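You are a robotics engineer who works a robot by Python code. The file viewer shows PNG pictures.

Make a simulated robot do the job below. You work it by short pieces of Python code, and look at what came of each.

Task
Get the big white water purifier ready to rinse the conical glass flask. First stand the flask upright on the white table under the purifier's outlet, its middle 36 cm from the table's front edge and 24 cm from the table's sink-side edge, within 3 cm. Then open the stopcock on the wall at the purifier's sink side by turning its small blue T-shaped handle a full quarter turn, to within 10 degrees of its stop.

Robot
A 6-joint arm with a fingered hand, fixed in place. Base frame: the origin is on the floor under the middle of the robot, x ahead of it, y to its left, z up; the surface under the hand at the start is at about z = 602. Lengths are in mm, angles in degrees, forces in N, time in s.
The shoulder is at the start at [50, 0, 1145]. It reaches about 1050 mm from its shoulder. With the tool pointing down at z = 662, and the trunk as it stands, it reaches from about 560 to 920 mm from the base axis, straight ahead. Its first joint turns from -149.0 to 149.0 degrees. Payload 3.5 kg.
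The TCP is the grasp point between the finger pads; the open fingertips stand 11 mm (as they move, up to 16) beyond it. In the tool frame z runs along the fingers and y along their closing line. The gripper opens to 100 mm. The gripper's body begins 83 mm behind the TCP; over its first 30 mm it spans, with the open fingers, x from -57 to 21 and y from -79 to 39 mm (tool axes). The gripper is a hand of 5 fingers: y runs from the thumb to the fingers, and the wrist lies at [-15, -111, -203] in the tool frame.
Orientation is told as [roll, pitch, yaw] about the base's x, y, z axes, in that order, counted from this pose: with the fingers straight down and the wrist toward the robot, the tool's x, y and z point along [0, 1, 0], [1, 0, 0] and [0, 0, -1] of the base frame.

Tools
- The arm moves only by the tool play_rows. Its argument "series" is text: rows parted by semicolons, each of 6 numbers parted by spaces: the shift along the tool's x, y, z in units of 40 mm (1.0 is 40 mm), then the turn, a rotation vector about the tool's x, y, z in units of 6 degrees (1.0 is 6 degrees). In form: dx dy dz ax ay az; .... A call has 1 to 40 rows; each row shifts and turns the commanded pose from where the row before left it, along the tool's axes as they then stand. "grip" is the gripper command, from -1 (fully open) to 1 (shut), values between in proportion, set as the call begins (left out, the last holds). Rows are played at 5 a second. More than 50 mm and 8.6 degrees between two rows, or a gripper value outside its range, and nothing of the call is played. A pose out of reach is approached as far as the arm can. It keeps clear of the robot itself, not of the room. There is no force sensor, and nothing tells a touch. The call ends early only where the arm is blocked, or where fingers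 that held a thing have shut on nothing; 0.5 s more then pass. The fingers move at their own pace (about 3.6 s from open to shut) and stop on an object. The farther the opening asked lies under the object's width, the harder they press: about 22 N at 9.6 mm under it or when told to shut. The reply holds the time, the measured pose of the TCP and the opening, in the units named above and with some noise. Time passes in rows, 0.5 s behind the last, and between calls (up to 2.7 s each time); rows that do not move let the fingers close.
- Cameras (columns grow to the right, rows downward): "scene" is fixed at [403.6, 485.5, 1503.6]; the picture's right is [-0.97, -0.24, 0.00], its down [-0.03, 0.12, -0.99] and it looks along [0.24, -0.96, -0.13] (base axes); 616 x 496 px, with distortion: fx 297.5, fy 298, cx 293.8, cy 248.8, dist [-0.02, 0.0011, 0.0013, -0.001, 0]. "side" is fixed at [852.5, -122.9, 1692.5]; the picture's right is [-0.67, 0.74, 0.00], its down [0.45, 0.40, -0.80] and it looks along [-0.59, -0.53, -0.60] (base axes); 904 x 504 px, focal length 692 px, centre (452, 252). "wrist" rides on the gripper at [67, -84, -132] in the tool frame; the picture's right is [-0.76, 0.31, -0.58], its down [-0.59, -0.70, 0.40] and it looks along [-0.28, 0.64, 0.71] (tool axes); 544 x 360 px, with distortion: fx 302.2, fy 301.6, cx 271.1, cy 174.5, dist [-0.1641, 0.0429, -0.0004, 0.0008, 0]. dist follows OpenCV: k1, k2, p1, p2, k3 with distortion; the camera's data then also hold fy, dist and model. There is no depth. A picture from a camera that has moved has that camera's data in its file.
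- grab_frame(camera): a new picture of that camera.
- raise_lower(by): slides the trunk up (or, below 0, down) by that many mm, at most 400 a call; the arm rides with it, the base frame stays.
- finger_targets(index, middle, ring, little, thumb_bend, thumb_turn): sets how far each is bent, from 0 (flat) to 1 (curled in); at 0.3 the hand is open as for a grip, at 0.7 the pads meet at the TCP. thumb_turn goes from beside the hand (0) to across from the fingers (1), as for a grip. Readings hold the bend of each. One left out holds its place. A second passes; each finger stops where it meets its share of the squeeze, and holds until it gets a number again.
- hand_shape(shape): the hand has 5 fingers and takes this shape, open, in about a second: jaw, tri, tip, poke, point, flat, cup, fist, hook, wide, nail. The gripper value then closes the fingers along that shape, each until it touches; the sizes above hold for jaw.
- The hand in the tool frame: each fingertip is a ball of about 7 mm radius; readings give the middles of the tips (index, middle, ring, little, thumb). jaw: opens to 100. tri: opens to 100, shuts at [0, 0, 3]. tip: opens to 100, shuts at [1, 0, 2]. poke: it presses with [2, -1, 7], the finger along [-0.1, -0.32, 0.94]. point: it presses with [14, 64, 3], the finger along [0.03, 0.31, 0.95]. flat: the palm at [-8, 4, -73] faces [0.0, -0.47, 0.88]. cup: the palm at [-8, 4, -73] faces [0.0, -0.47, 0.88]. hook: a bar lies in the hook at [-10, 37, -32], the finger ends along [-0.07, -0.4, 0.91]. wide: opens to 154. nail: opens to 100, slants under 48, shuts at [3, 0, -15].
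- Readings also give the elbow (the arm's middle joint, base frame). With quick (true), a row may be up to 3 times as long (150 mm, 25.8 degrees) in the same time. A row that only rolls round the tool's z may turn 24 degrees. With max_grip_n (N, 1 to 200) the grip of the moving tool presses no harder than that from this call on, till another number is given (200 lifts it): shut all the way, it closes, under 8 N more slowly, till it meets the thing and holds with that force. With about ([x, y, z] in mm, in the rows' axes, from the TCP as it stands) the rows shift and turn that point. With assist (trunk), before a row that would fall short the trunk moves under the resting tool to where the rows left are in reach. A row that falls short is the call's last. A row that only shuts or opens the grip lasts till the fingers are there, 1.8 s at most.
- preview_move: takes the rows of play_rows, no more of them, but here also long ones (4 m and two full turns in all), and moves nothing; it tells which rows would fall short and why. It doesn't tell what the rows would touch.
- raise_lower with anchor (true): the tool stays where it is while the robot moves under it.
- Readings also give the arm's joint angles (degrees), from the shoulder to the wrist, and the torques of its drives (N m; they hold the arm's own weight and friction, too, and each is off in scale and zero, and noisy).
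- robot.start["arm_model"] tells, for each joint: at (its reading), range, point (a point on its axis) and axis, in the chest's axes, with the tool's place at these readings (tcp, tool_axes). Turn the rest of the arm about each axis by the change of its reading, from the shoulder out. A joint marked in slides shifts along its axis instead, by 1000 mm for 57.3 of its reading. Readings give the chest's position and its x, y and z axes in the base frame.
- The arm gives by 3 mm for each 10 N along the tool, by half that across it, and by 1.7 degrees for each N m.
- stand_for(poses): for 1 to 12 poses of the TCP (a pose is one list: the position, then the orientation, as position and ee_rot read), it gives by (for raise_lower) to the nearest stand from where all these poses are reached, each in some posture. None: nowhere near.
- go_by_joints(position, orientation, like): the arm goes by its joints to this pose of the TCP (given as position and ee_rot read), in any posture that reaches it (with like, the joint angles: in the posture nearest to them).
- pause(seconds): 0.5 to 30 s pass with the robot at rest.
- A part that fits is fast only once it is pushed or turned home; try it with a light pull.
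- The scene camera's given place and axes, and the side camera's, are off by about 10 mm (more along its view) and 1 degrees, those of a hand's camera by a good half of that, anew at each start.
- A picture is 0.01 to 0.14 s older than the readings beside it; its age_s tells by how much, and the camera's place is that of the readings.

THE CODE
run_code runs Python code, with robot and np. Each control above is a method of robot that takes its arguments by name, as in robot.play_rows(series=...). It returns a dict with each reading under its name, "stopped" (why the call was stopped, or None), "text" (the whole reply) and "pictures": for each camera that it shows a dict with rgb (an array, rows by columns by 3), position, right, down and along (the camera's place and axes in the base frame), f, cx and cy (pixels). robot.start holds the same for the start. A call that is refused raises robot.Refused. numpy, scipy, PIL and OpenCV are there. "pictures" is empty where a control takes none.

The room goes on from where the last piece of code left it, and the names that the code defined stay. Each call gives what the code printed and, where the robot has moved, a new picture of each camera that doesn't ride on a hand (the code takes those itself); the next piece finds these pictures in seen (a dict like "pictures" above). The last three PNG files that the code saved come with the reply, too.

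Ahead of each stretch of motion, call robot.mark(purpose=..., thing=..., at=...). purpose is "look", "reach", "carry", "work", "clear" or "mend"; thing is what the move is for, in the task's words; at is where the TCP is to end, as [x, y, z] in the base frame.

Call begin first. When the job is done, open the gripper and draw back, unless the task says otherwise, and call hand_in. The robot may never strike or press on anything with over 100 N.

Request:
begin()

```text
The code runs in /workdir/runs/start0.
time_s: 0.0
position: [652.1, -354.2, 1337.3]
ee_rot: [0.0, 0.0, -0.1]
gripper_width: 100.0
shape: jaw
bend: [0.3, 0.3, 0.3, 0.3, 0.3, 0.98]
fingertips: [[5.7, 54.8, 0.0], [-10.5, 57.4, 4.1], [-27.6, 56.9, -0.1], [-43.1, 52.6, -20.1], [-0.7, -58.1, 3.1]]
joint angles: [36.9, 122.8, 0.0, 14.4, 21.2, -91.6, -30.3]
joint torques: [-1.77, 10.87, -1.02, 16.03, 0.54, 0.33, 0.1]
elbow: [473.2, -318.2, 1485.5]
trunk travel left (down, up): [-640.0, 70.0]
chest position: [-1.5, 0.3, 1144.5]
chest axes: [[1.0, 0.0, 0.0007], [0.0, 1.0, 0.0002], [-0.0007, -0.0002, 1.0]]
at 0 s; pictures: scene, side
```

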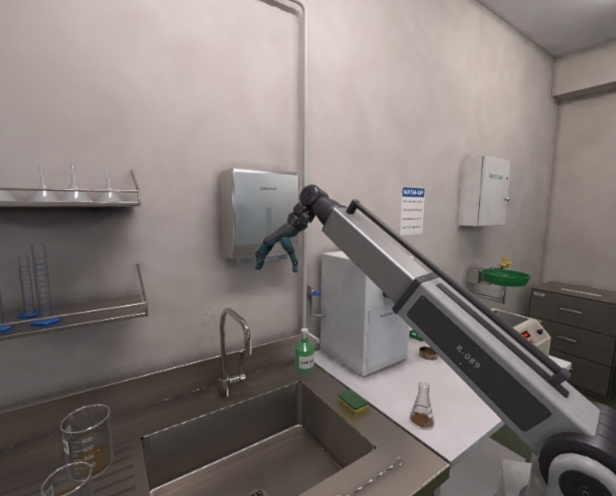

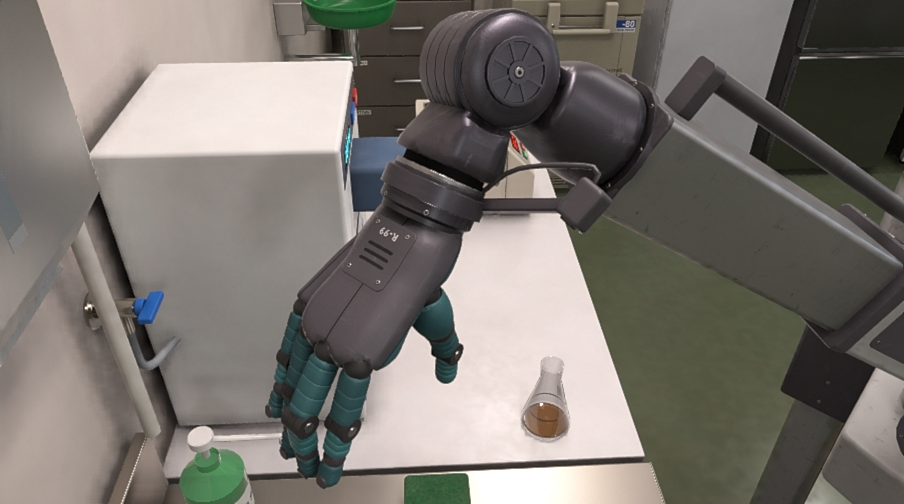

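```python
import numpy as np, cv2, json
from PIL import Image
s=robot.start
print(s.keys())
print(s['arm_model'])
for k,p in s['pictures'].items():
    print(k,{a:b for a,b in p.items() if a!='rgb'})
w=robot.grab_frame(camera='wrist')
print(w.keys()); print(w['text'])
pw=w['pictures']['wrist']
print({a:b for a,b in pw.items() if a!='rgb'})
def save(p,name,crop=None,sc=2):
    im=Image.fromarray(p['rgb'] if isinstance(p,dict) else p)
    if crop: im=im.crop(crop)
    im=im.resize((int(im.width*sc),int(im.height*sc)),Image.LANCZOS)
    im.save(name)
save(pw,'w0.png')
save(s['pictures']['scene'],'sc0.png')
save(s['pictures']['side'],'si0.png')
```

```text
dict_keys(['stopped', 'text', 'time_s', 'position', 'ee_rot', 'gripper_width', 'shape', 'bend', 'fingertips', 'joint angles', 'joint torques', 'elbow', 'trunk travel left (down, up)', 'chest position', 'chest axes', 'pictures', 'arm_model'])
{'at': [36.86, 122.75, 0.0, 14.38, 21.17, -91.55, -30.31], 'range': [[-147.0, 147.0], [38.0, 138.0], [0.0, 0.0], [0.0, 19.0], [-164.0, 164.0], [-115.0, 115.0], [-172.0, 172.0]], 'point': [[50.7, 0.2, -129.7], [50.8, 0.2, 0.3], [293.2, -181.4, 194.9], [475.7, -318.1, 341.4], [475.7, -318.1, 341.4], [543.1, -368.6, 395.5], [582.1, -368.6, 343.5]], 'axis': [[-0.0007, -0.0002, -1.0], [-0.5999, -0.8001, 0.0006], [0.0, 0.0, 0.0], [0.6733, -0.5044, 0.5406], [0.6733, -0.5044, 0.5406], [-0.4033, -0.8634, -0.3033], [0.6012, -0.0002, -0.7991]], 'slides': [False, False, False, True, False, False, False], 'tcp': [654.1, -353.6, 192.5], 'tool_axes': [[0.0, 1.0, -0.0002], [1.0, 0.0, -0.0007], [-0.0007, -0.0002, -1.0]]}
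scene {'position': array([ 403.6,  485.5, 1503.6]), 'right': array([-0.9706, -0.2407,  0.    ]), 'down': array([-0.0306,  0.1235, -0.9919]), 'along': array([ 0.2388, -0.9627, -0.1273]), 'f': 297.5, 'cx': 293.8, 'cy': 248.8, 'fy': 298.0, 'dist': array([-0.02  ,  0.0011,  0.0013, -0.001 ,  0.    ]), 'model': 'radial', 'age_s': 0.052}
wrist {'position': array([ 567.5, -286.4, 1468.7]), 'right': array([ 0.3053, -0.7566,  0.5783]), 'down': array([-0.7025, -0.5889, -0.3996]), 'along': array([ 0.6428, -0.2843, -0.7113]), 'f': 302.2, 'cx': 271.1, 'cy': 174.5, 'fy': 301.6, 'dist': array([-0.1641,  0.0429, -0.0004,  0.0008,  0.    ]), 'model': 'radial', 'age_s': 0.029}
side {'position': array([ 852.5, -122.9, 1692.5]), 'right': array([-0.6675,  0.7446,  0.    ]), 'down': array([ 0.4485,  0.402 , -0.7982]), 'along': array([-0.5944, -0.5328, -0.6023]), 'f': 692.4, 'cx': 452.0, 'cy': 252.0, 'age_s': 0.034}
dict_keys(['stopped', 'text', 'taken', 'pictures'])
taken
{'position': array([ 567.5, -286.4, 1468.7]), 'right': array([ 0.3053, -0.7566,  0.5783]), 'down': array([-0.7025, -0.5889, -0.3996]), 'along': array([ 0.6428, -0.2843, -0.7113]), 'f': 302.2, 'cx': 271.1, 'cy': 174.5, 'fy': 301.6, 'dist': array([-0.1641,  0.0429, -0.0004,  0.0008,  0.    ]), 'model': 'radial', 'age_s': 0.029}
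at 0 s; pictures: w0.png, sc0.png, si0.png
```

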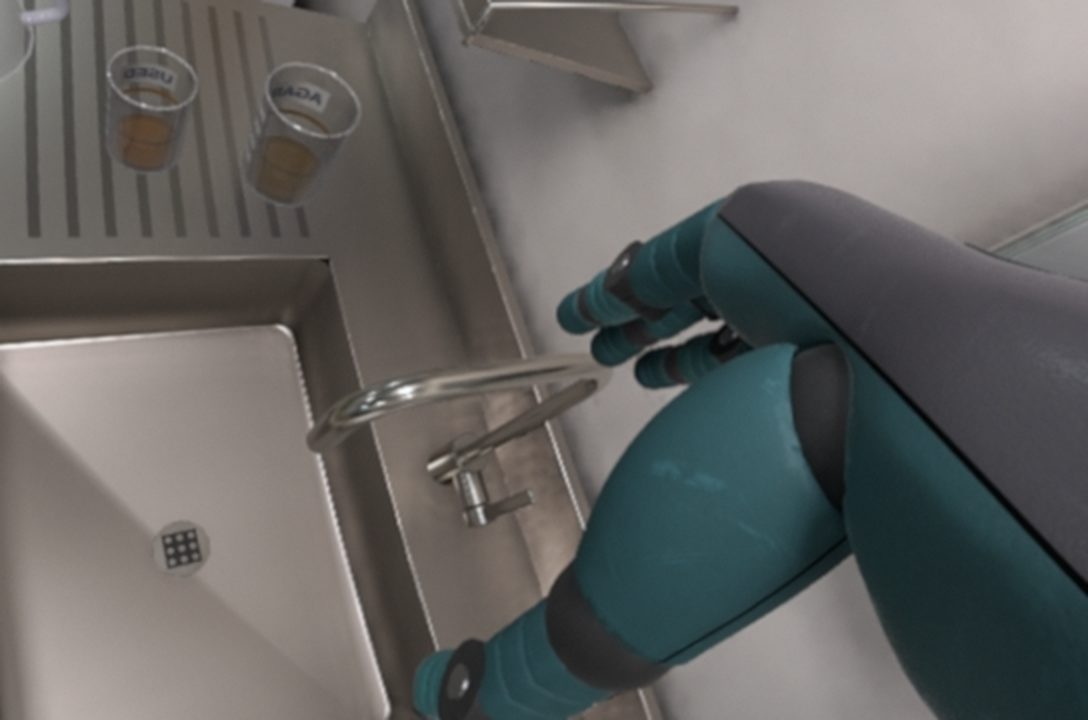

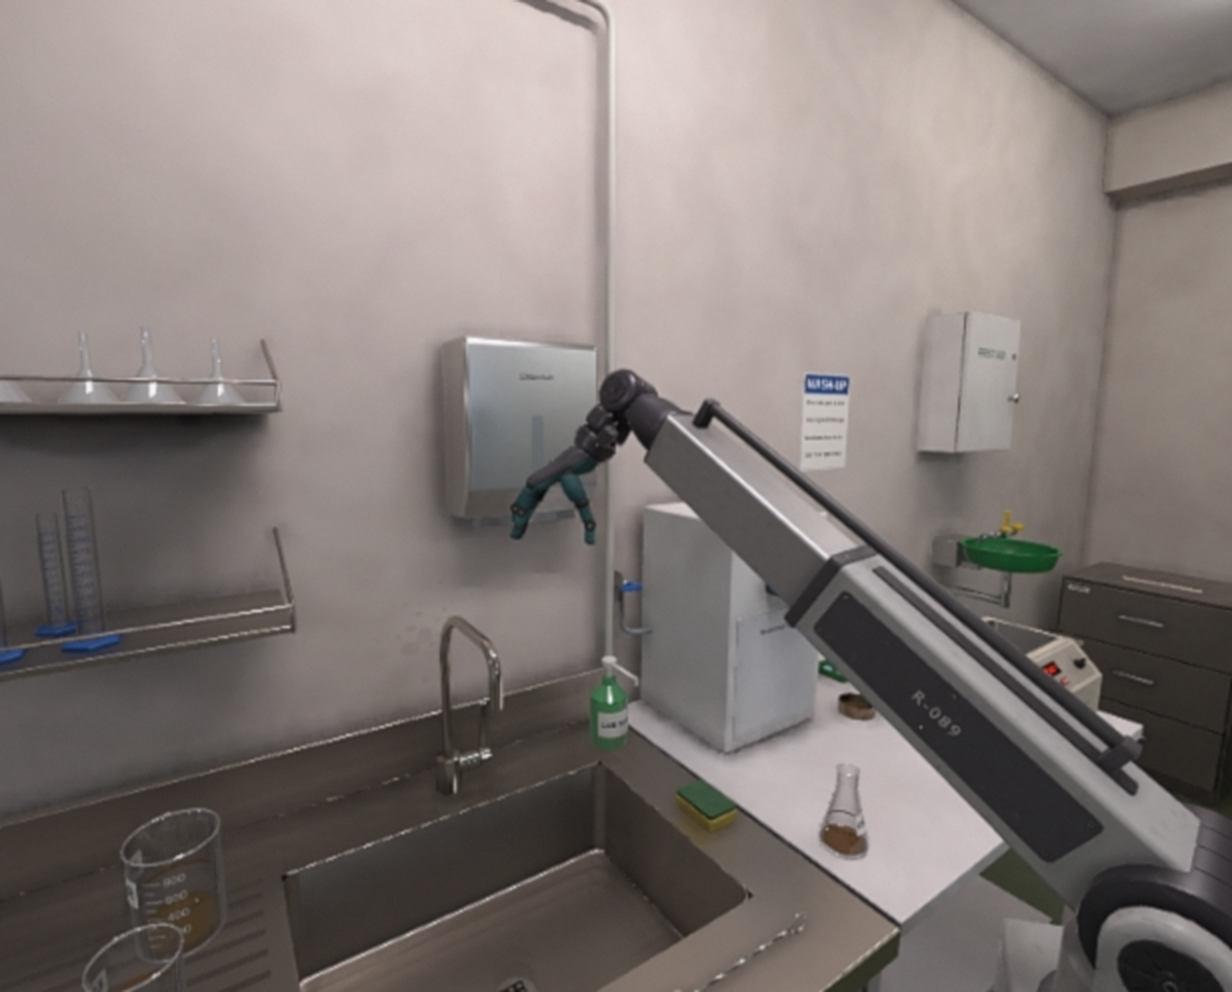

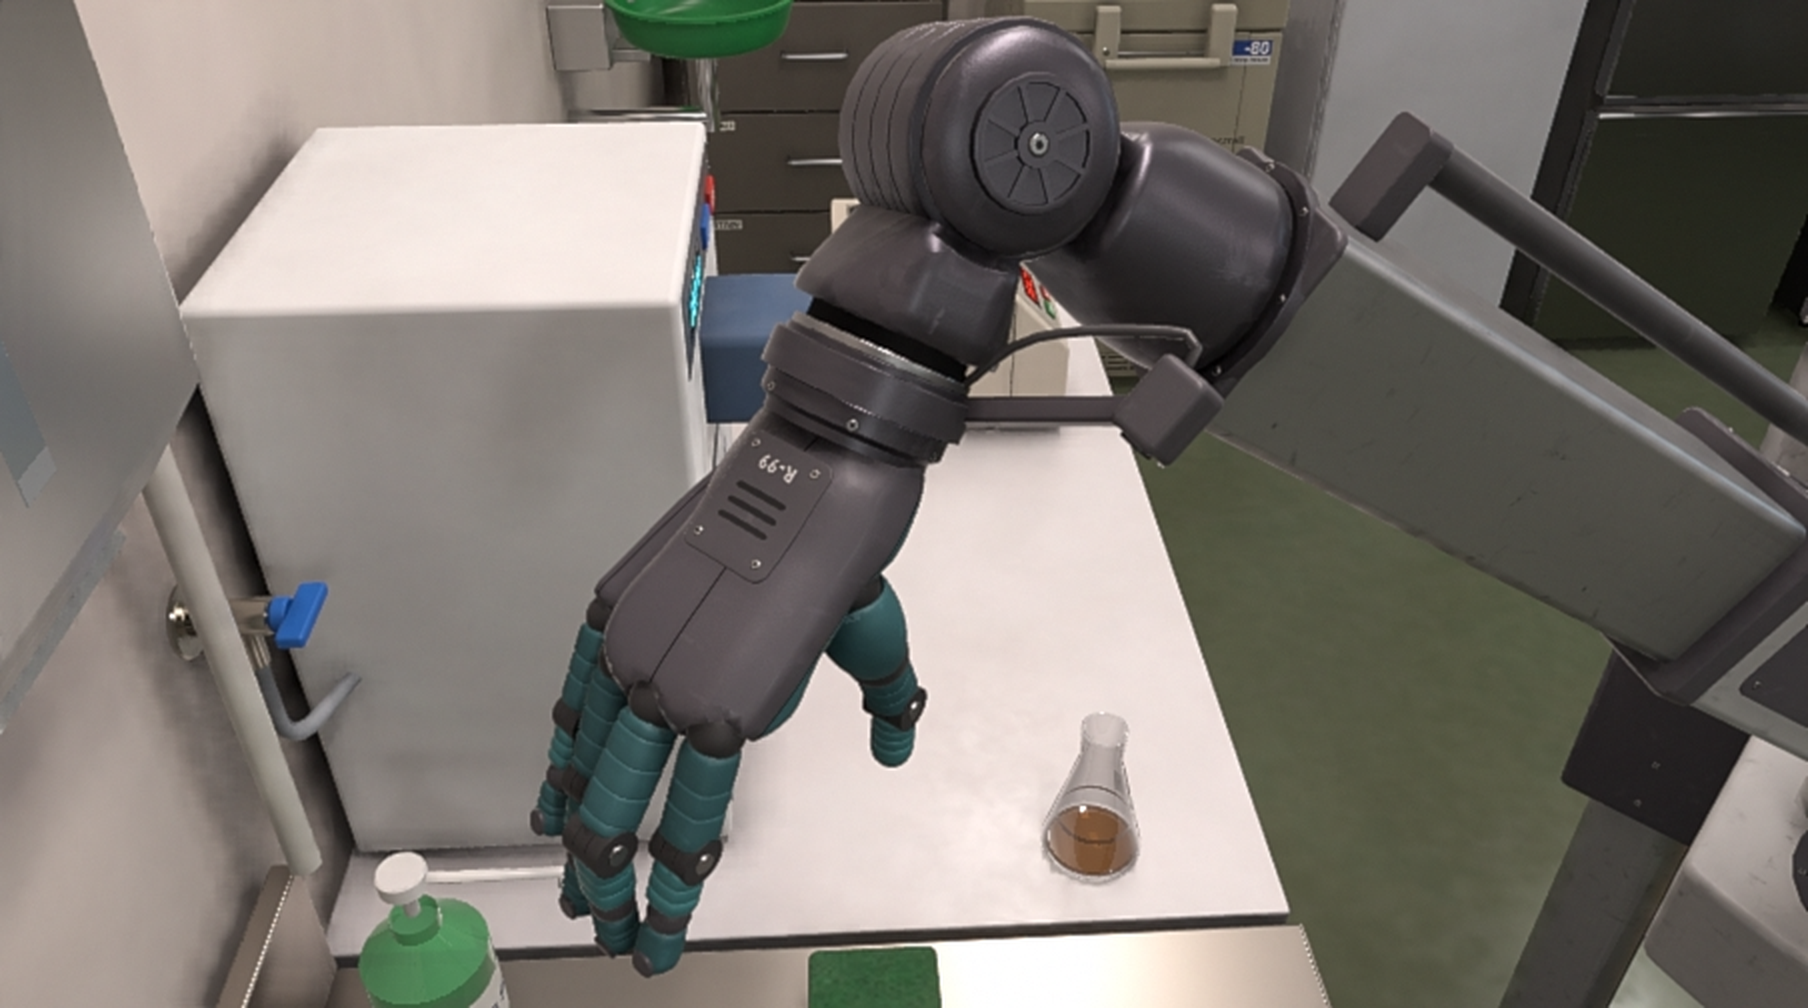

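```python
from scipy.spatial.transform import Rotation as Rot
from PIL import ImageDraw
def K(p): return np.array([[p['f'],0,p['cx']],[0,p.get('fy',p['f']),p['cy']],[0,0,1.]])
def D(p): return np.array(p.get('dist',np.zeros(5)),float)
def Rc(p): return np.array([p['right'],p['down'],p['along']])
def ray(p,u,v):
    x=cv2.undistortPointsIter(np.array([[[u,v]]],float),K(p),D(p),None,None,(3,100,1e-10))[0,0]
    d=Rc(p).T@np.array([x[0],x[1],1]); return np.array(p['position'],float),d/np.linalg.norm(d)
def proj(p,X):
    X=np.atleast_2d(np.array(X,float)); c=(X-p['position'])@Rc(p).T
    return cv2.projectPoints(c,np.zeros(3),np.zeros(3),K(p),D(p))[0][:,0]
def onz(p,u,v,z):
    o,d=ray(p,u,v); return o+d*(z-o[2])/d[2]
def tri(*obs):
    A=np.zeros((3,3));b=np.zeros(3);rs=[]
    for p,u,v in obs:
        o,d=ray(p,u,v);M=np.eye(3)-np.outer(d,d);A+=M;b+=M@o;rs.append((o,M))
    X=np.linalg.solve(A,b);return X.round(1),[round(float(np.linalg.norm(M@(X-o))),1) for o,M in rs]
def zoom(p,name,crop,sc=6,step=10,pts=None):
    rgb=p['rgb'] if isinstance(p,dict) else p
    im=Image.fromarray(rgb).crop(crop); im=im.resize((im.width*sc,im.height*sc),Image.BICUBIC)
    d=ImageDraw.Draw(im)
    for x in range((crop[0]//step+1)*step,crop[2],step):
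        X=(x-crop[0]+.5)*sc; d.line([X,0,X,8],fill=(255,255,0)); d.text((X-8,9),str(x),fill=(255,0,0))
    for y in range((crop[1]//step+1)*step,crop[3],step):
        Y=(y-crop[1]+.5)*sc; d.line([0,Y,8,Y],fill=(255,255,0)); d.text((10,Y-5),str(y),fill=(255,0,0))
    for x in range((crop[0]//step+1)*step,crop[2],step):
        for y in range((crop[1]//step+1)*step,crop[3],step):
            X=(x-crop[0]+.5)*sc;Y=(y-crop[1]+.5)*sc; d.point([X,Y],fill=(255,0,0)); d.point([X+1,Y],fill=(255,0,0))
    if pts is not None:
        for u,v in pts:
            X=(u-crop[0]+.5)*sc;Y=(v-crop[1]+.5)*sc; d.ellipse([X-2,Y-2,X+2,Y+2],outline=(255,0,255))
    im.save(name)
def avg(cam,n=6):
    ps=[robot.grab_frame(camera=cam)['pictures'][cam] for i in range(n)]
    p=dict(ps[-1]); p['rgb']=np.mean([q['rgb'].astype(float) for q in ps],0).round().astype(np.uint8); return p
sc0=avg('scene'); si0=avg('side'); w0=avg('wrist')
zoom(sc0,'a.png',(285,240,445,400),7)
zoom(sc0,'b.png',(380,360,520,490),8)
zoom(si0,'c.png',(60,260,260,504),5,20)
```

```text
at 0 s; pictures: a.png, b.png, c.png
```

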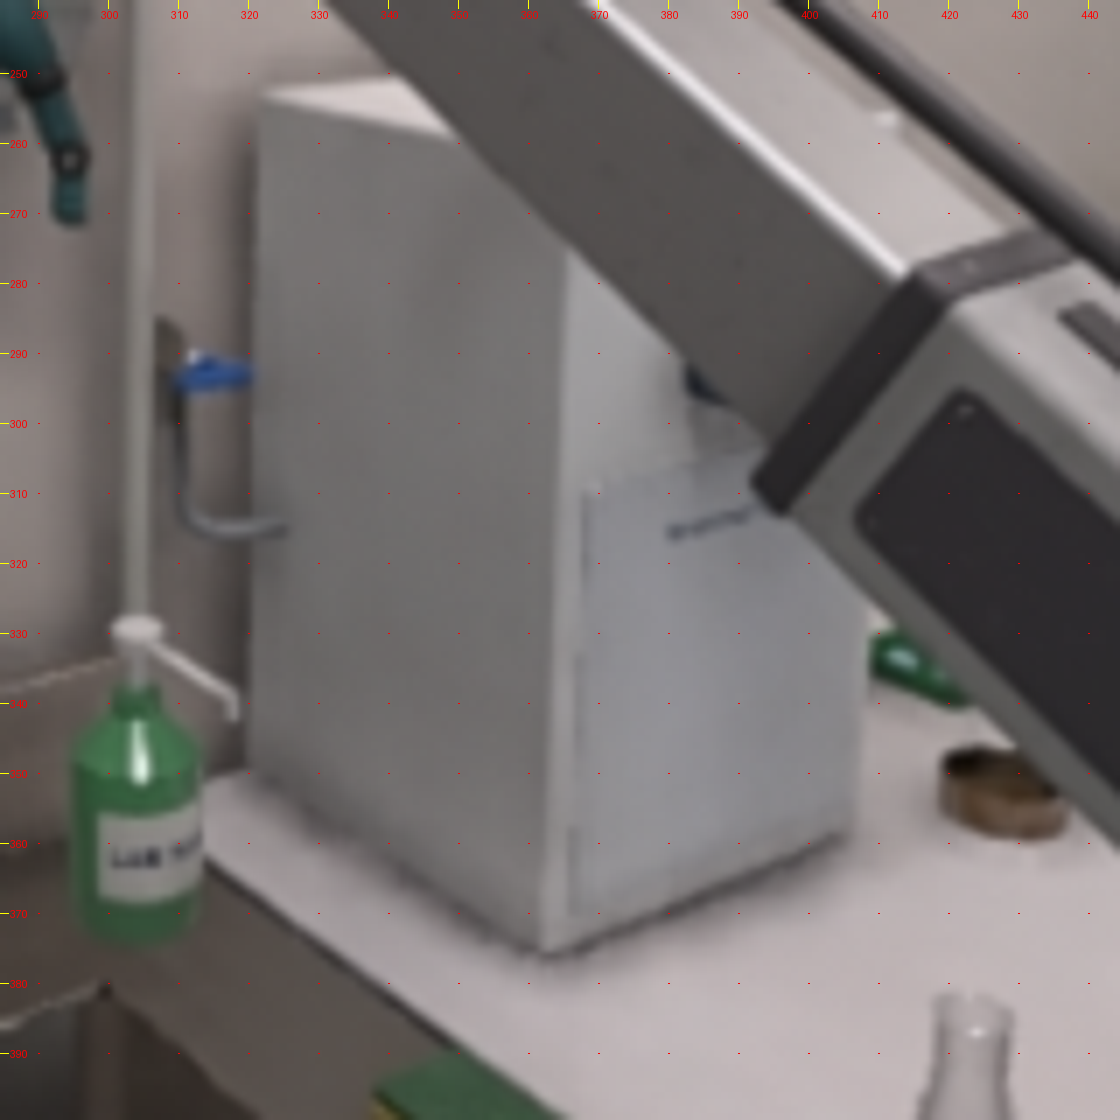

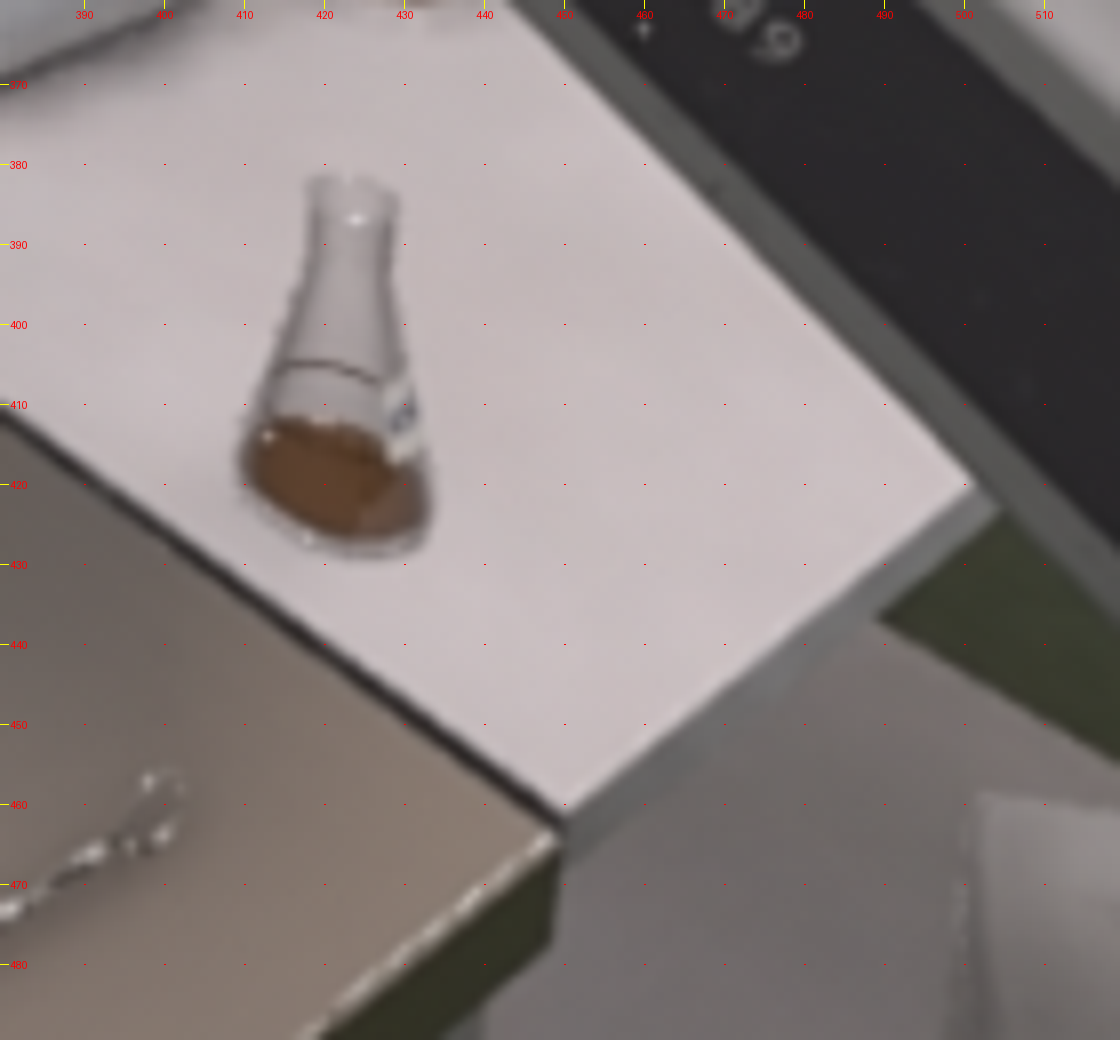

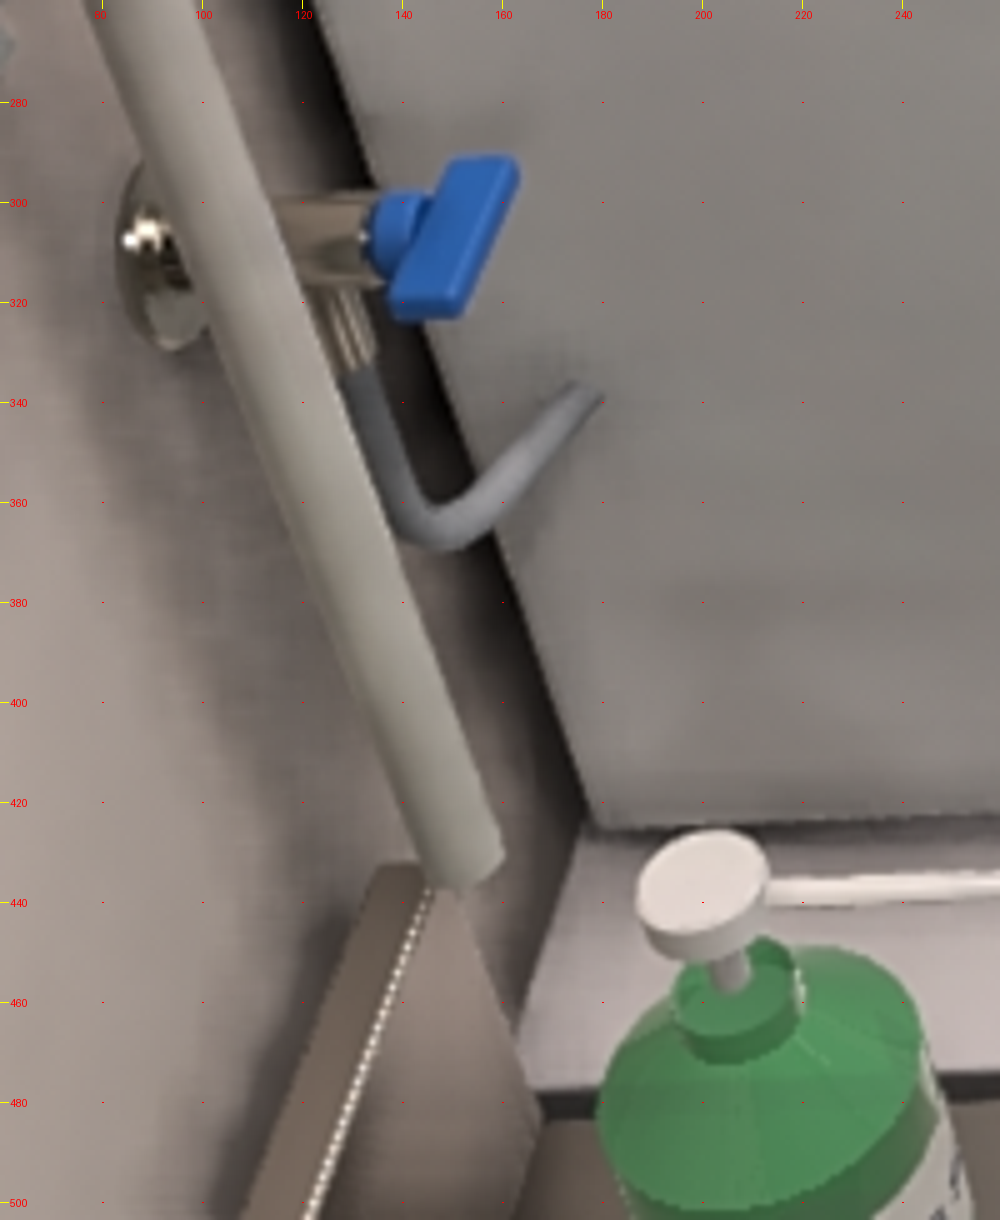

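```python
zoom(si0,'a.png',(490,340,680,504),6)
zoom(si0,'b.png',(240,300,480,504),5,20)
zoom(sc0,'c.png',(240,170,360,290),9)
```

```text
at 0 s; pictures: a.png, b.png, c.png
```

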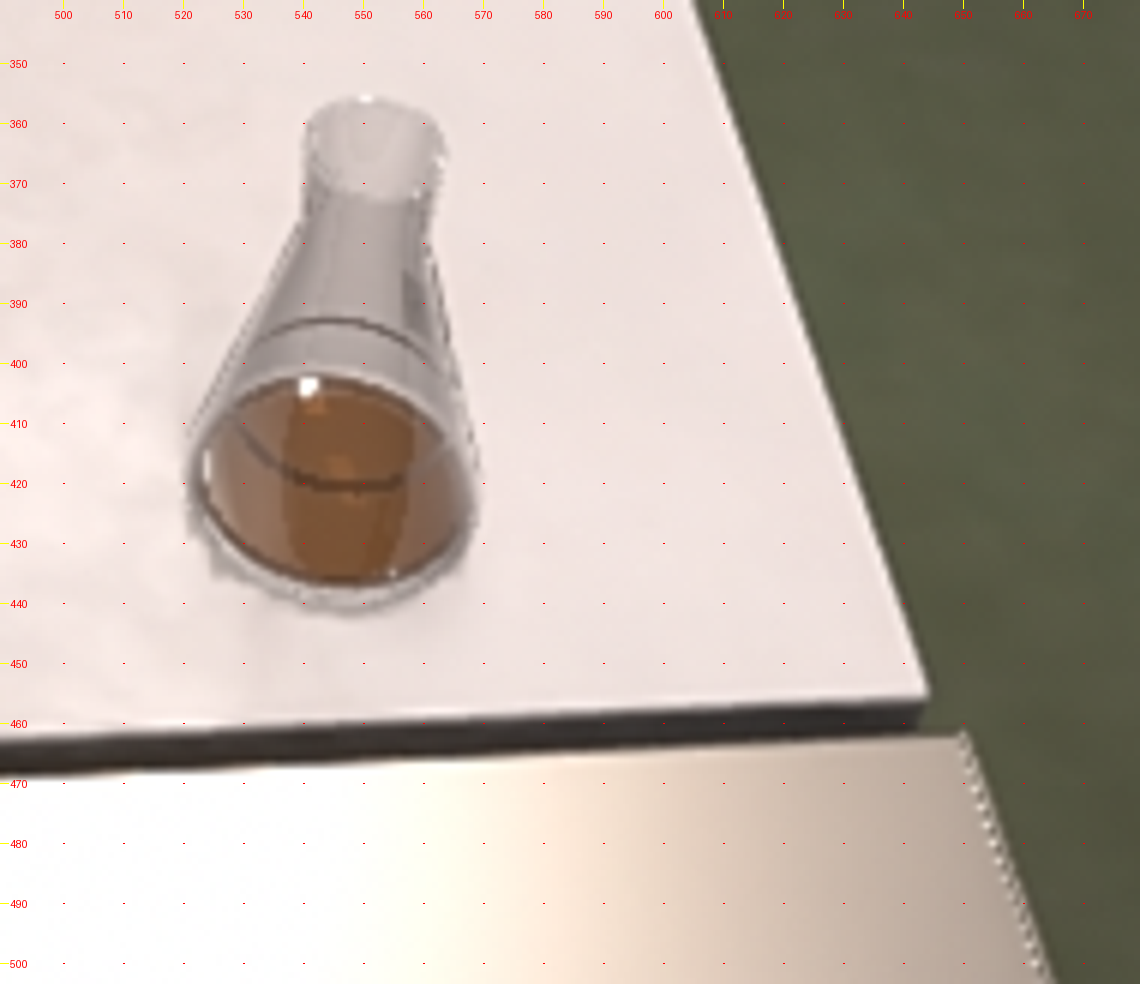

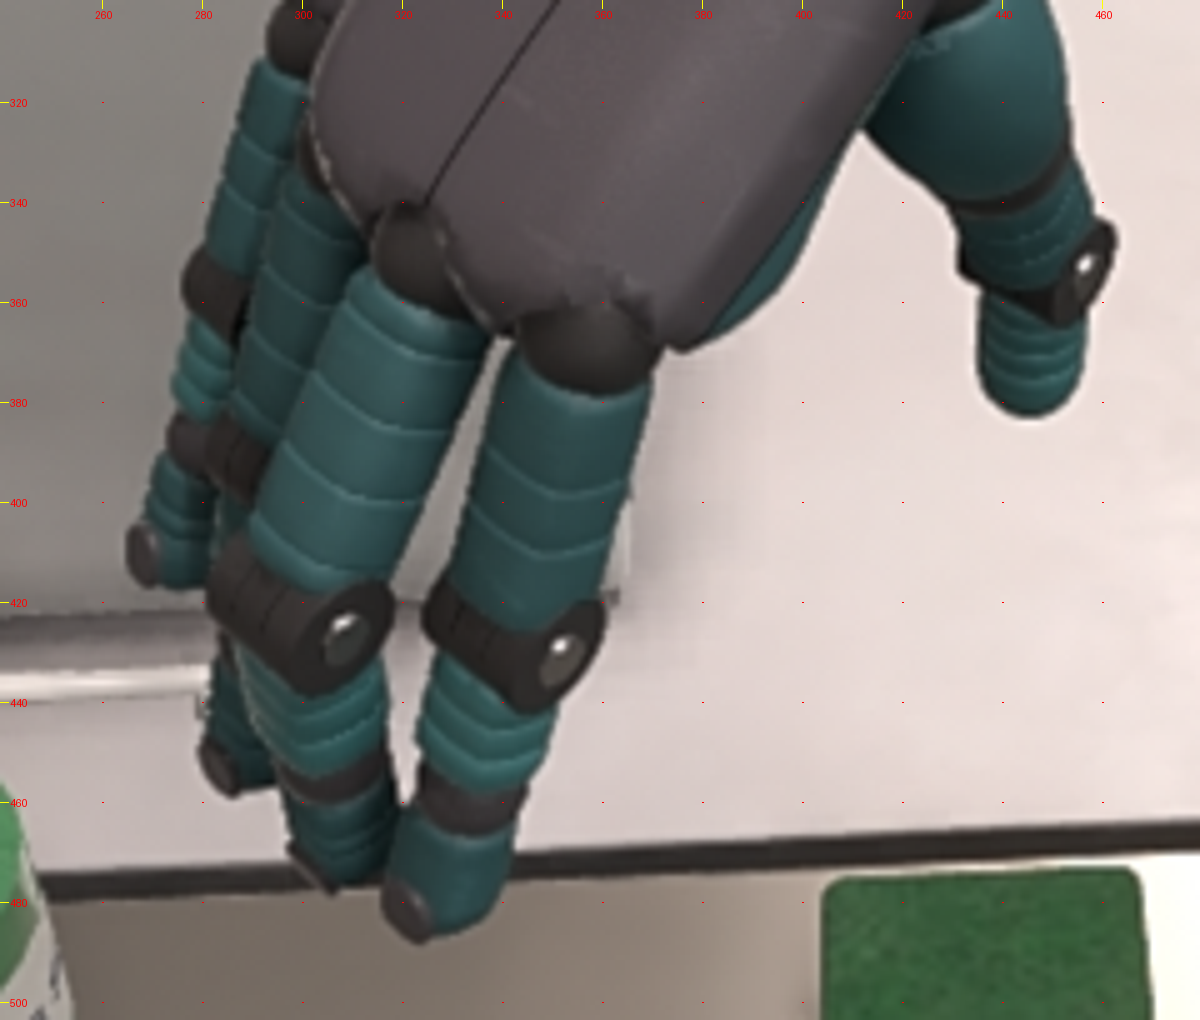

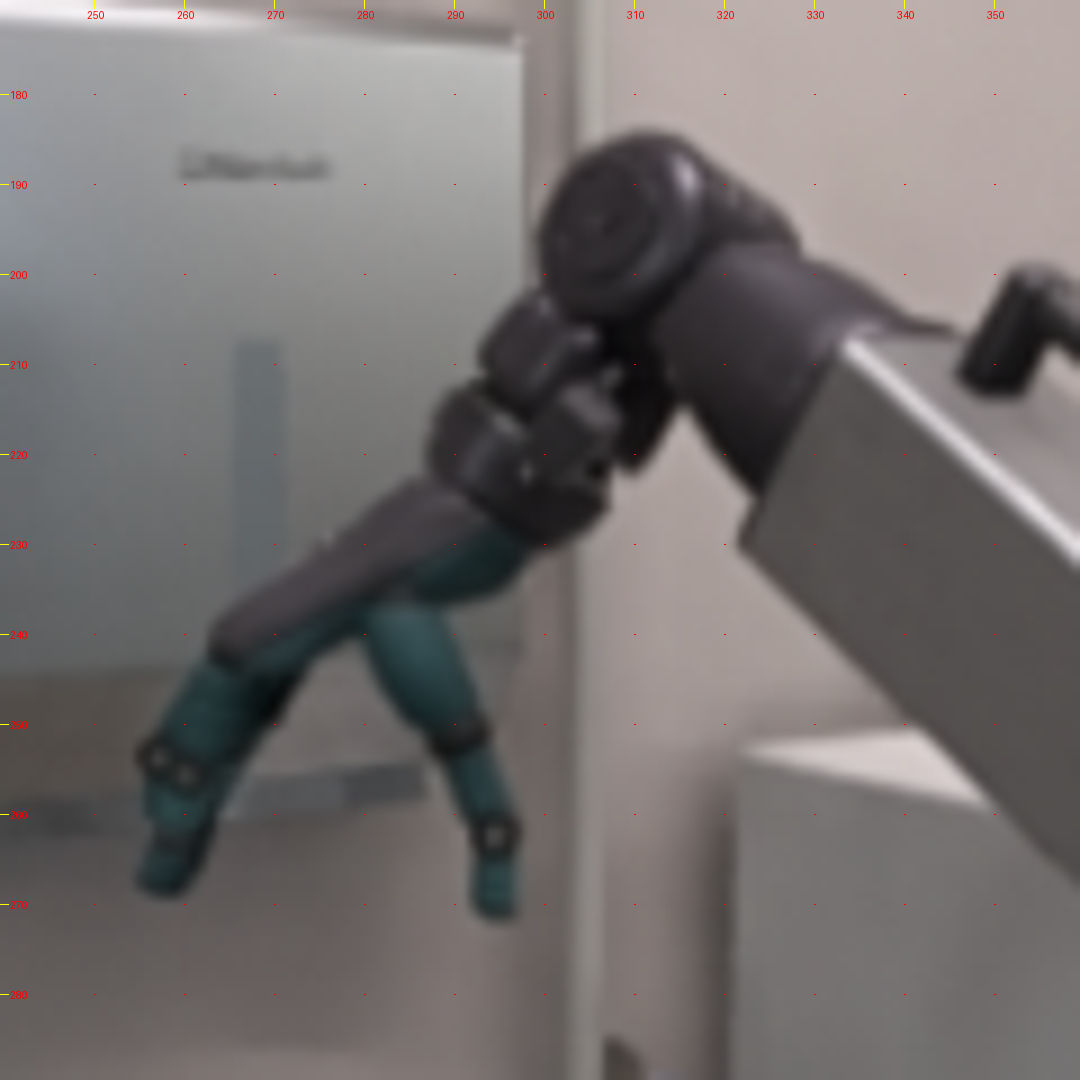

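```python
R0=np.array([[0,1,0],[1,0,0],[0,0,-1.]]).T
def Rtool(rpy): return Rot.from_euler('xyz',rpy,degrees=True).as_matrix()@R0
def rpy(R): return Rot.from_matrix(R@R0.T).as_euler('xyz',degrees=True)
def tips(r): return np.array(r['position'])+np.array(r['fingertips'])@Rtool(r['ee_rot']).T
T=tips(s); print(T)
print(proj(si0,T)); print(proj(sc0,T)); print(proj(w0,T))
M={'corner':((450,461.3),(644.3,455.5)),
'flasktop':((423.5,384.3),(551.7,364.3)),
'flaskbot':((421.3,420),(544.7,421)),
'handle':((315.5,293),(150,307)),
'soapcap':((304,329),(200,436)),
'pur_fb':((363,376),(365,418)),
'pur_tb':((321.5,253),(91,156)),
'pur_bb':((320,349),(178,425)),
'hose':((325,314.7),(177,337.5)),
'thumb':((294.3,269.5),(445.5,372.5)),
}
for k,(a,b) in M.items(): print(k,tri((sc0,*a),(si0,*b)))
```

```text
[[ 706.90986491 -348.59565268 1337.3       ]
 [ 709.48158663 -364.80016586 1333.2       ]
 [ 708.95174227 -381.89926715 1337.4       ]
 [ 704.62469623 -397.39173863 1357.4       ]
 [ 593.99886676 -354.79859536 1334.2       ]]
[[335.3648759  461.81977751]
 [315.78259039 453.79100925]
 [298.32720213 434.03628133]
 [284.16389746 396.21906875]
 [451.82839644 359.90777557]]
[[262.72699834 266.30989766]
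 [263.75373143 266.63736701]
 [265.74761468 264.32499649]
 [268.59539059 257.28549294]
 [299.72805421 268.67798916]]
[[291.60023585 161.28981858]
 [306.01946979 175.32076556]
 [327.24615169 187.73605184]
 [363.08918708 194.65578482]
 [232.29155909 337.60670873]]
corner (array([ 155.8, -346.7,  798.9]), [4.0, 4.0])
flasktop (array([ 209.5, -497.5,  936.1]), [3.5, 3.5])
flaskbot (array([ 209.4, -497.6,  806.7]), [4.2, 4.2])
handle (array([ 626. , -820.6, 1130.5]), [0.6, 0.6])
soapcap (array([ 655.5, -715.6,  999. ]), [0.8, 0.8])
pur_fb (array([ 404.7, -709.6,  817.8]), [3.6, 3.6])
pur_tb (array([ 610.4, -889.8, 1306.2]), [0.3, 0.3])
pur_bb (array([ 615.2, -914.7,  818.7]), [0.6, 0.6])
hose (array([ 587.5, -878. , 1012.2]), [1.0, 1.0])
thumb (array([ 607.6, -349.1, 1333.5]), [1.9, 1.9])
at 0 s; pictures: none, as the robot has not moved
```

```python
from scipy.ndimage import map_coordinates, gaussian_filter
def edge(p,a,b,n=20,w=3.0,sign=0):
    g=gaussian_filter(p['rgb'].astype(float).mean(2),0.6)
    a=np.array(a,float);b=np.array(b,float);d=(b-a)/np.linalg.norm(b-a);nn=np.array([-d[1],d[0]])
    ss=np.arange(-w,w+.01,.1);G=[];C=[]
    for t in np.linspace(0,1,n):
        c=a+(b-a)*t
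        pr=np.mean([map_coordinates(g,[(c[1]+k*d[1]+ss*nn[1]),(c[0]+k*d[0]+ss*nn[0])],order=3,mode='nearest') for k in(-1.5,0,1.5)],0)
        G.append(np.gradient(pr));C.append(c)
    G=np.array(G)
    if sign==0: sign=1 if G.max(1).mean()>(-G).max(1).mean() else -1
    return np.array([c+nn*ss[np.argmax(sign*x)] for c,x in zip(C,G)])
Ls={'side':[('t',(642,450),(570,238)),('n',(475,463),(638,456)),('n',(350,468.5),(638,456)),('z',(122,258),(176,418)),('z',(75,255),(142,428)),('t',(95,150),(157,67)),('n',(163,64),(345,61)),('z',(38,5),(97,185)),('z',(788,10),(753,148))],
'scene':[('n',(316,362),(447,459)),('t',(453,459),(499,422)),('z',(303,30),(303,165)),('z',(321.5,258),(320,345)),('z',(365.5,280),(362,372)),('t',(146,437),(297,382)),('t',(5,207),(135,205)),('z',(483,160),(478,222)),('t',(236,169),(295,173.5)),('n',(303,383),(372,444)),('t',(480,3),(552,56))]}
P0={'side':si0,'scene':sc0}
LE={}
for c in Ls:
    im=Image.fromarray(P0[c]['rgb']);im=im.resize((im.width*2,im.height*2),Image.BICUBIC);d=ImageDraw.Draw(im);LE[c]=[]
    for ax,a,b in Ls[c]:
        e=edge(P0[c],a,b);LE[c].append((ax,e))
        rs=np.array([ray(P0[c],*q)[1] for q in e]);N=np.linalg.svd(rs)[2][-1]
        res=(rs@N).std()*P0[c]['f']
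        if ax=='z': print(c,ax,a,'tilt',np.degrees(np.arcsin(N[2])).round(2),res.round(2))
        else:
            h=np.cross(N,[0,0,1]);print(c,ax,a,'yaw',(np.degrees(np.arctan2(h[1],h[0]))%90).round(2),res.round(2))
        for u,v in e: d.ellipse([2*u-1,2*v-1,2*u+3,2*v+3],outline=(255,0,0))
    im.save(c+'.png')
```

```text
side t (642, 450) yaw 45.58 0.04
side n (475, 463) yaw 44.96 0.06
side n (350, 468.5) yaw 44.99 0.12
side z (122, 258) tilt -0.75 0.79
side z (75, 255) tilt -0.65 1.27
side t (95, 150) yaw 44.3 0.12
side n (163, 64) yaw 44.45 0.13
side z (38, 5) tilt -0.98 0.22
side z (788, 10) tilt -0.04 0.49
scene n (316, 362) yaw 45.6 0.03
scene t (453, 459) yaw 46.13 0.02
scene z (303, 30) tilt -0.18 0.09
scene z (321.5, 258) tilt -0.1 0.17
scene z (365.5, 280) tilt -0.22 0.13
scene t (146, 437) yaw 46.25 0.08
scene t (5, 207) yaw 70.29 0.76
scene z (483, 160) tilt -0.27 0.12
scene t (236, 169) yaw 58.59 0.37
scene n (303, 383) yaw 45.63 0.14
scene t (480, 3) yaw 45.98 0.04
at 0 s; pictures: side.png, scene.png
```

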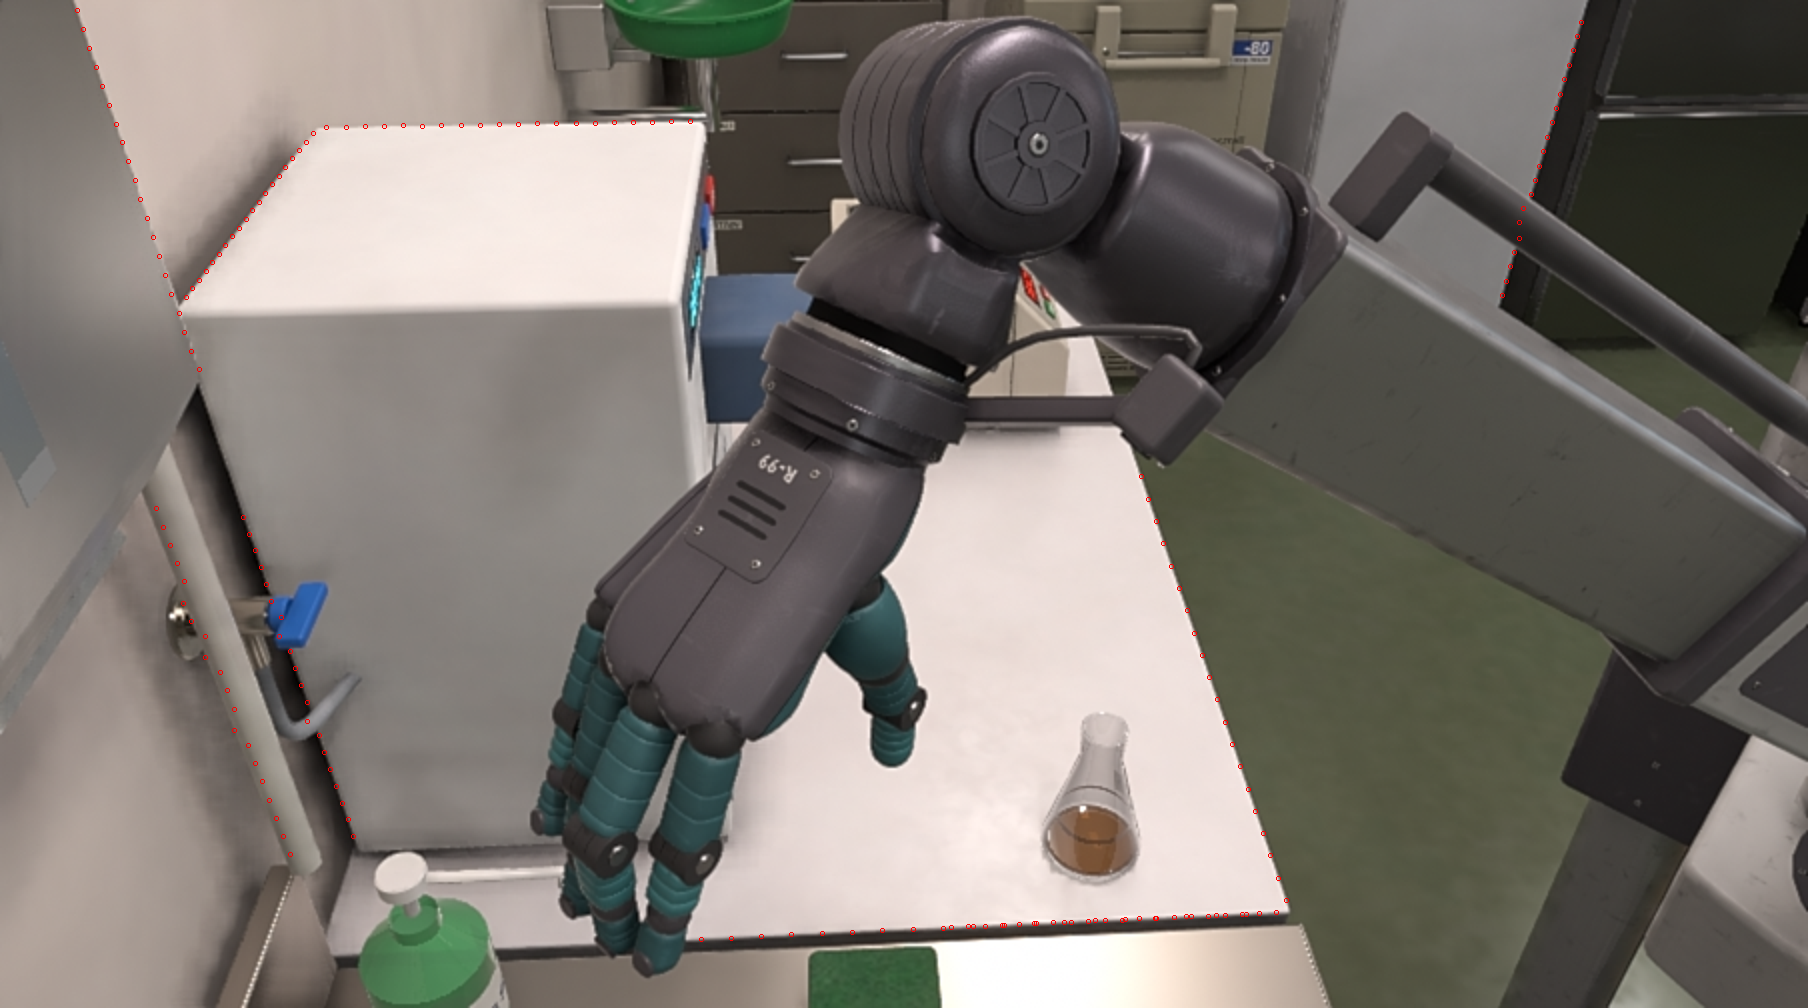

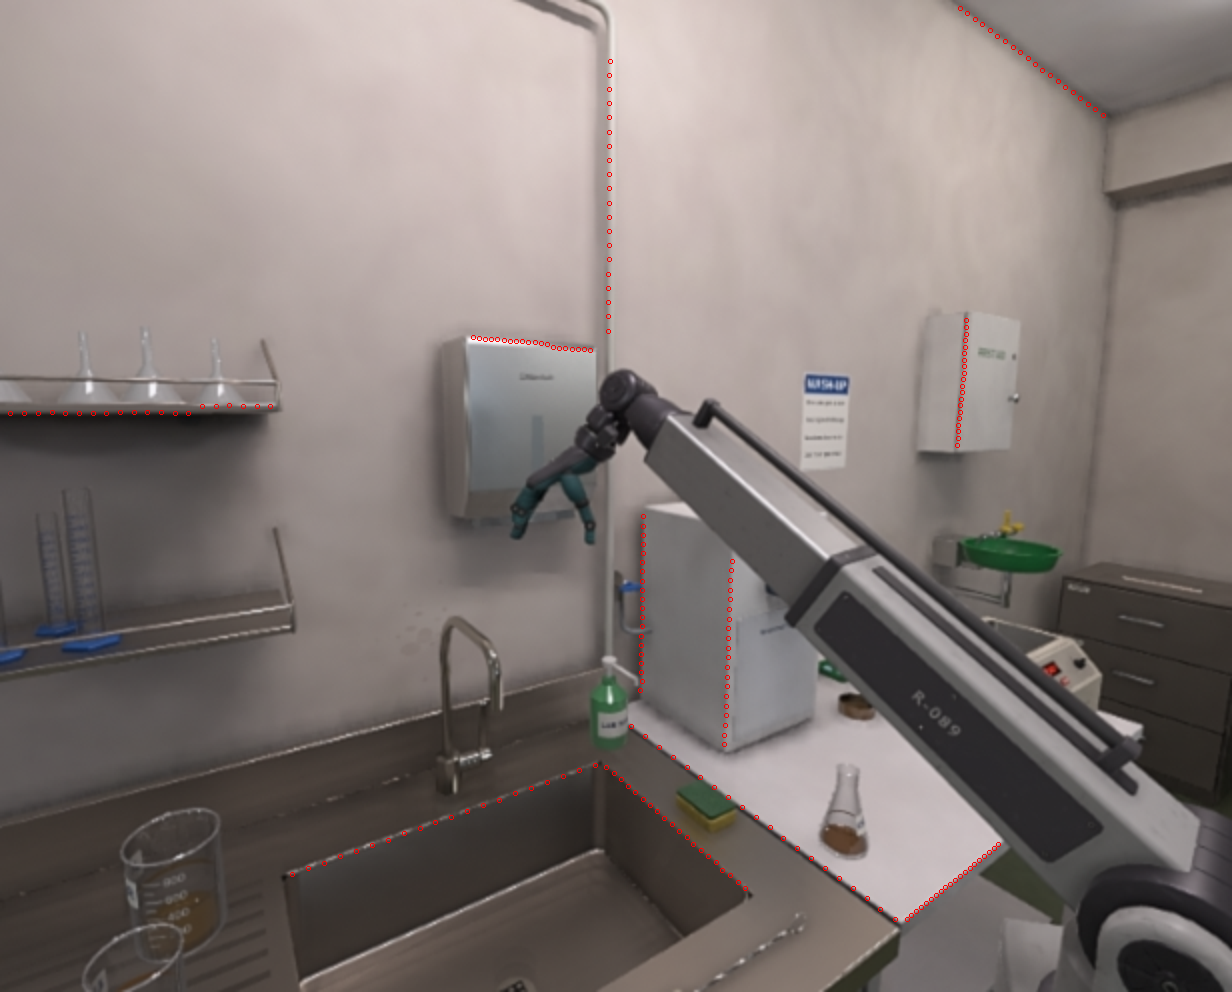

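```python
from scipy.optimize import least_squares
def corr(p,x):
    q=dict(p);R=Rot.from_rotvec(np.radians(x[3:6])).as_matrix()
    U,_,Vt=np.linalg.svd(Rc(p));Rr=(U@Vt)@R.T
    q['position']=p['position']+x[:3];q['right'],q['down'],q['along']=Rr;return q
lines=[('side',)+LE['side'][i] for i in (0,1,5,6,7)]+[('scene',)+LE['scene'][i] for i in (0,1,2,3,4,5,7,9,10)]
lines+=[('side','z',np.vstack([edge(si0,(790,10),(779,55),8),edge(si0,(760,115),(753,148),6)])),
 ('side','z',np.vstack([edge(si0,(105,208),(132,290),10),edge(si0,(162,376),(176,418),6)]))]
known=[('side',T[4],(445.5,372.5),1.5),('side',T[0],(329.5,474),2),('side',T[1],(309,465.5),2.5),('side',T[3],(276,408),3),
       ('scene',T[4],(294.3,269.5),.5),('scene',T[0],(257.3,266.8),.7)]
pairs=dict(M);pairs.pop('thumb')
def bundle(x0=None):
    names=list(pairs)
    def f(x):
        C={'scene':corr(sc0,x[:6]),'side':corr(si0,x[6:12])};yw=np.radians(x[12])
        ax={'t':-np.array([np.cos(yw),np.sin(yw),0]),'n':np.array([np.sin(yw),-np.cos(yw),0]),'z':np.array([0,0,1.])}
        r=[x[:3]/8,x[3:6]/.7,x[6:9]/8,x[9:12]/.7]
        for c,a,e in lines:
            rs=np.array([ray(C[c],*q)[1] for q in e]);N=np.cross(rs.mean(0),ax[a]);N/=np.linalg.norm(N)
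            r.append(rs@N*C[c]['f']/.3)
        for c,X,uv,sg in known: r.append((proj(C[c],X)[0]-uv)/sg)
        for i,k in enumerate(names):
            X=x[13+3*i:16+3*i];sg=.4 if k in('corner','flasktop','soapcap') else 1
            r.append((proj(C['scene'],X)[0]-pairs[k][0])/sg);r.append((proj(C['side'],X)[0]-pairs[k][1])/sg/2)
        return np.concatenate(r)
    x0=np.r_[np.zeros(12),45,np.concatenate([tri((sc0,*pairs[k][0]),(si0,*pairs[k][1]))[0] for k in names])]
    o=least_squares(f,x0,loss='soft_l1',diff_step=None);sd=np.sqrt(np.diag(np.linalg.inv(o.jac.T@o.jac)))
    print(o.cost,o.x[:13].round(2),sd[:13].round(2))
    for i,k in enumerate(names): print(k,o.x[13+3*i:16+3*i].round(1),sd[13+3*i:16+3*i].round(1))
    return o.x,{k:o.x[13+3*i:16+3*i] for i,k in enumerate(names)}
np.set_printoptions(suppress=True,linewidth=160)
xb,PT=bundle()
```

```text
33.80097072306783 [-2.84 -2.03  8.03  0.37  0.21 -0.81 -0.4   2.38  2.2  -0.36  0.93 -0.   45.24] [5.75 7.21 2.52 0.1  0.07 0.37 2.43 2.8  3.58 0.07 0.04 0.37 0.37]
corner [ 132.2 -352.4  796.4] [5.1 4.4 6.5]
flasktop [ 185.7 -506.8  933.4] [4.4 4.4 4.8]
flaskbot [ 184.4 -507.1  801.9] [5.5 6.2 7.5]
handle [ 608.1 -846.6 1121.2] [4.4 9.5 6.5]
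soapcap [ 637.7 -733.5  991. ] [2.8 4.2 3.9]
pur_fb [ 380.8 -726.2  808.5] [5.  7.7 8.2]
pur_tb [ 591.9 -926.2 1299.7] [ 4.9 10.8  4.8]
pur_bb [ 593.1 -941.4  804.4] [ 5.  10.6  9.5]
hose [ 566.5 -905.4 1001.4] [4.9 9.9 7.4]
at 0 s; pictures: none, as the robot has not moved
```

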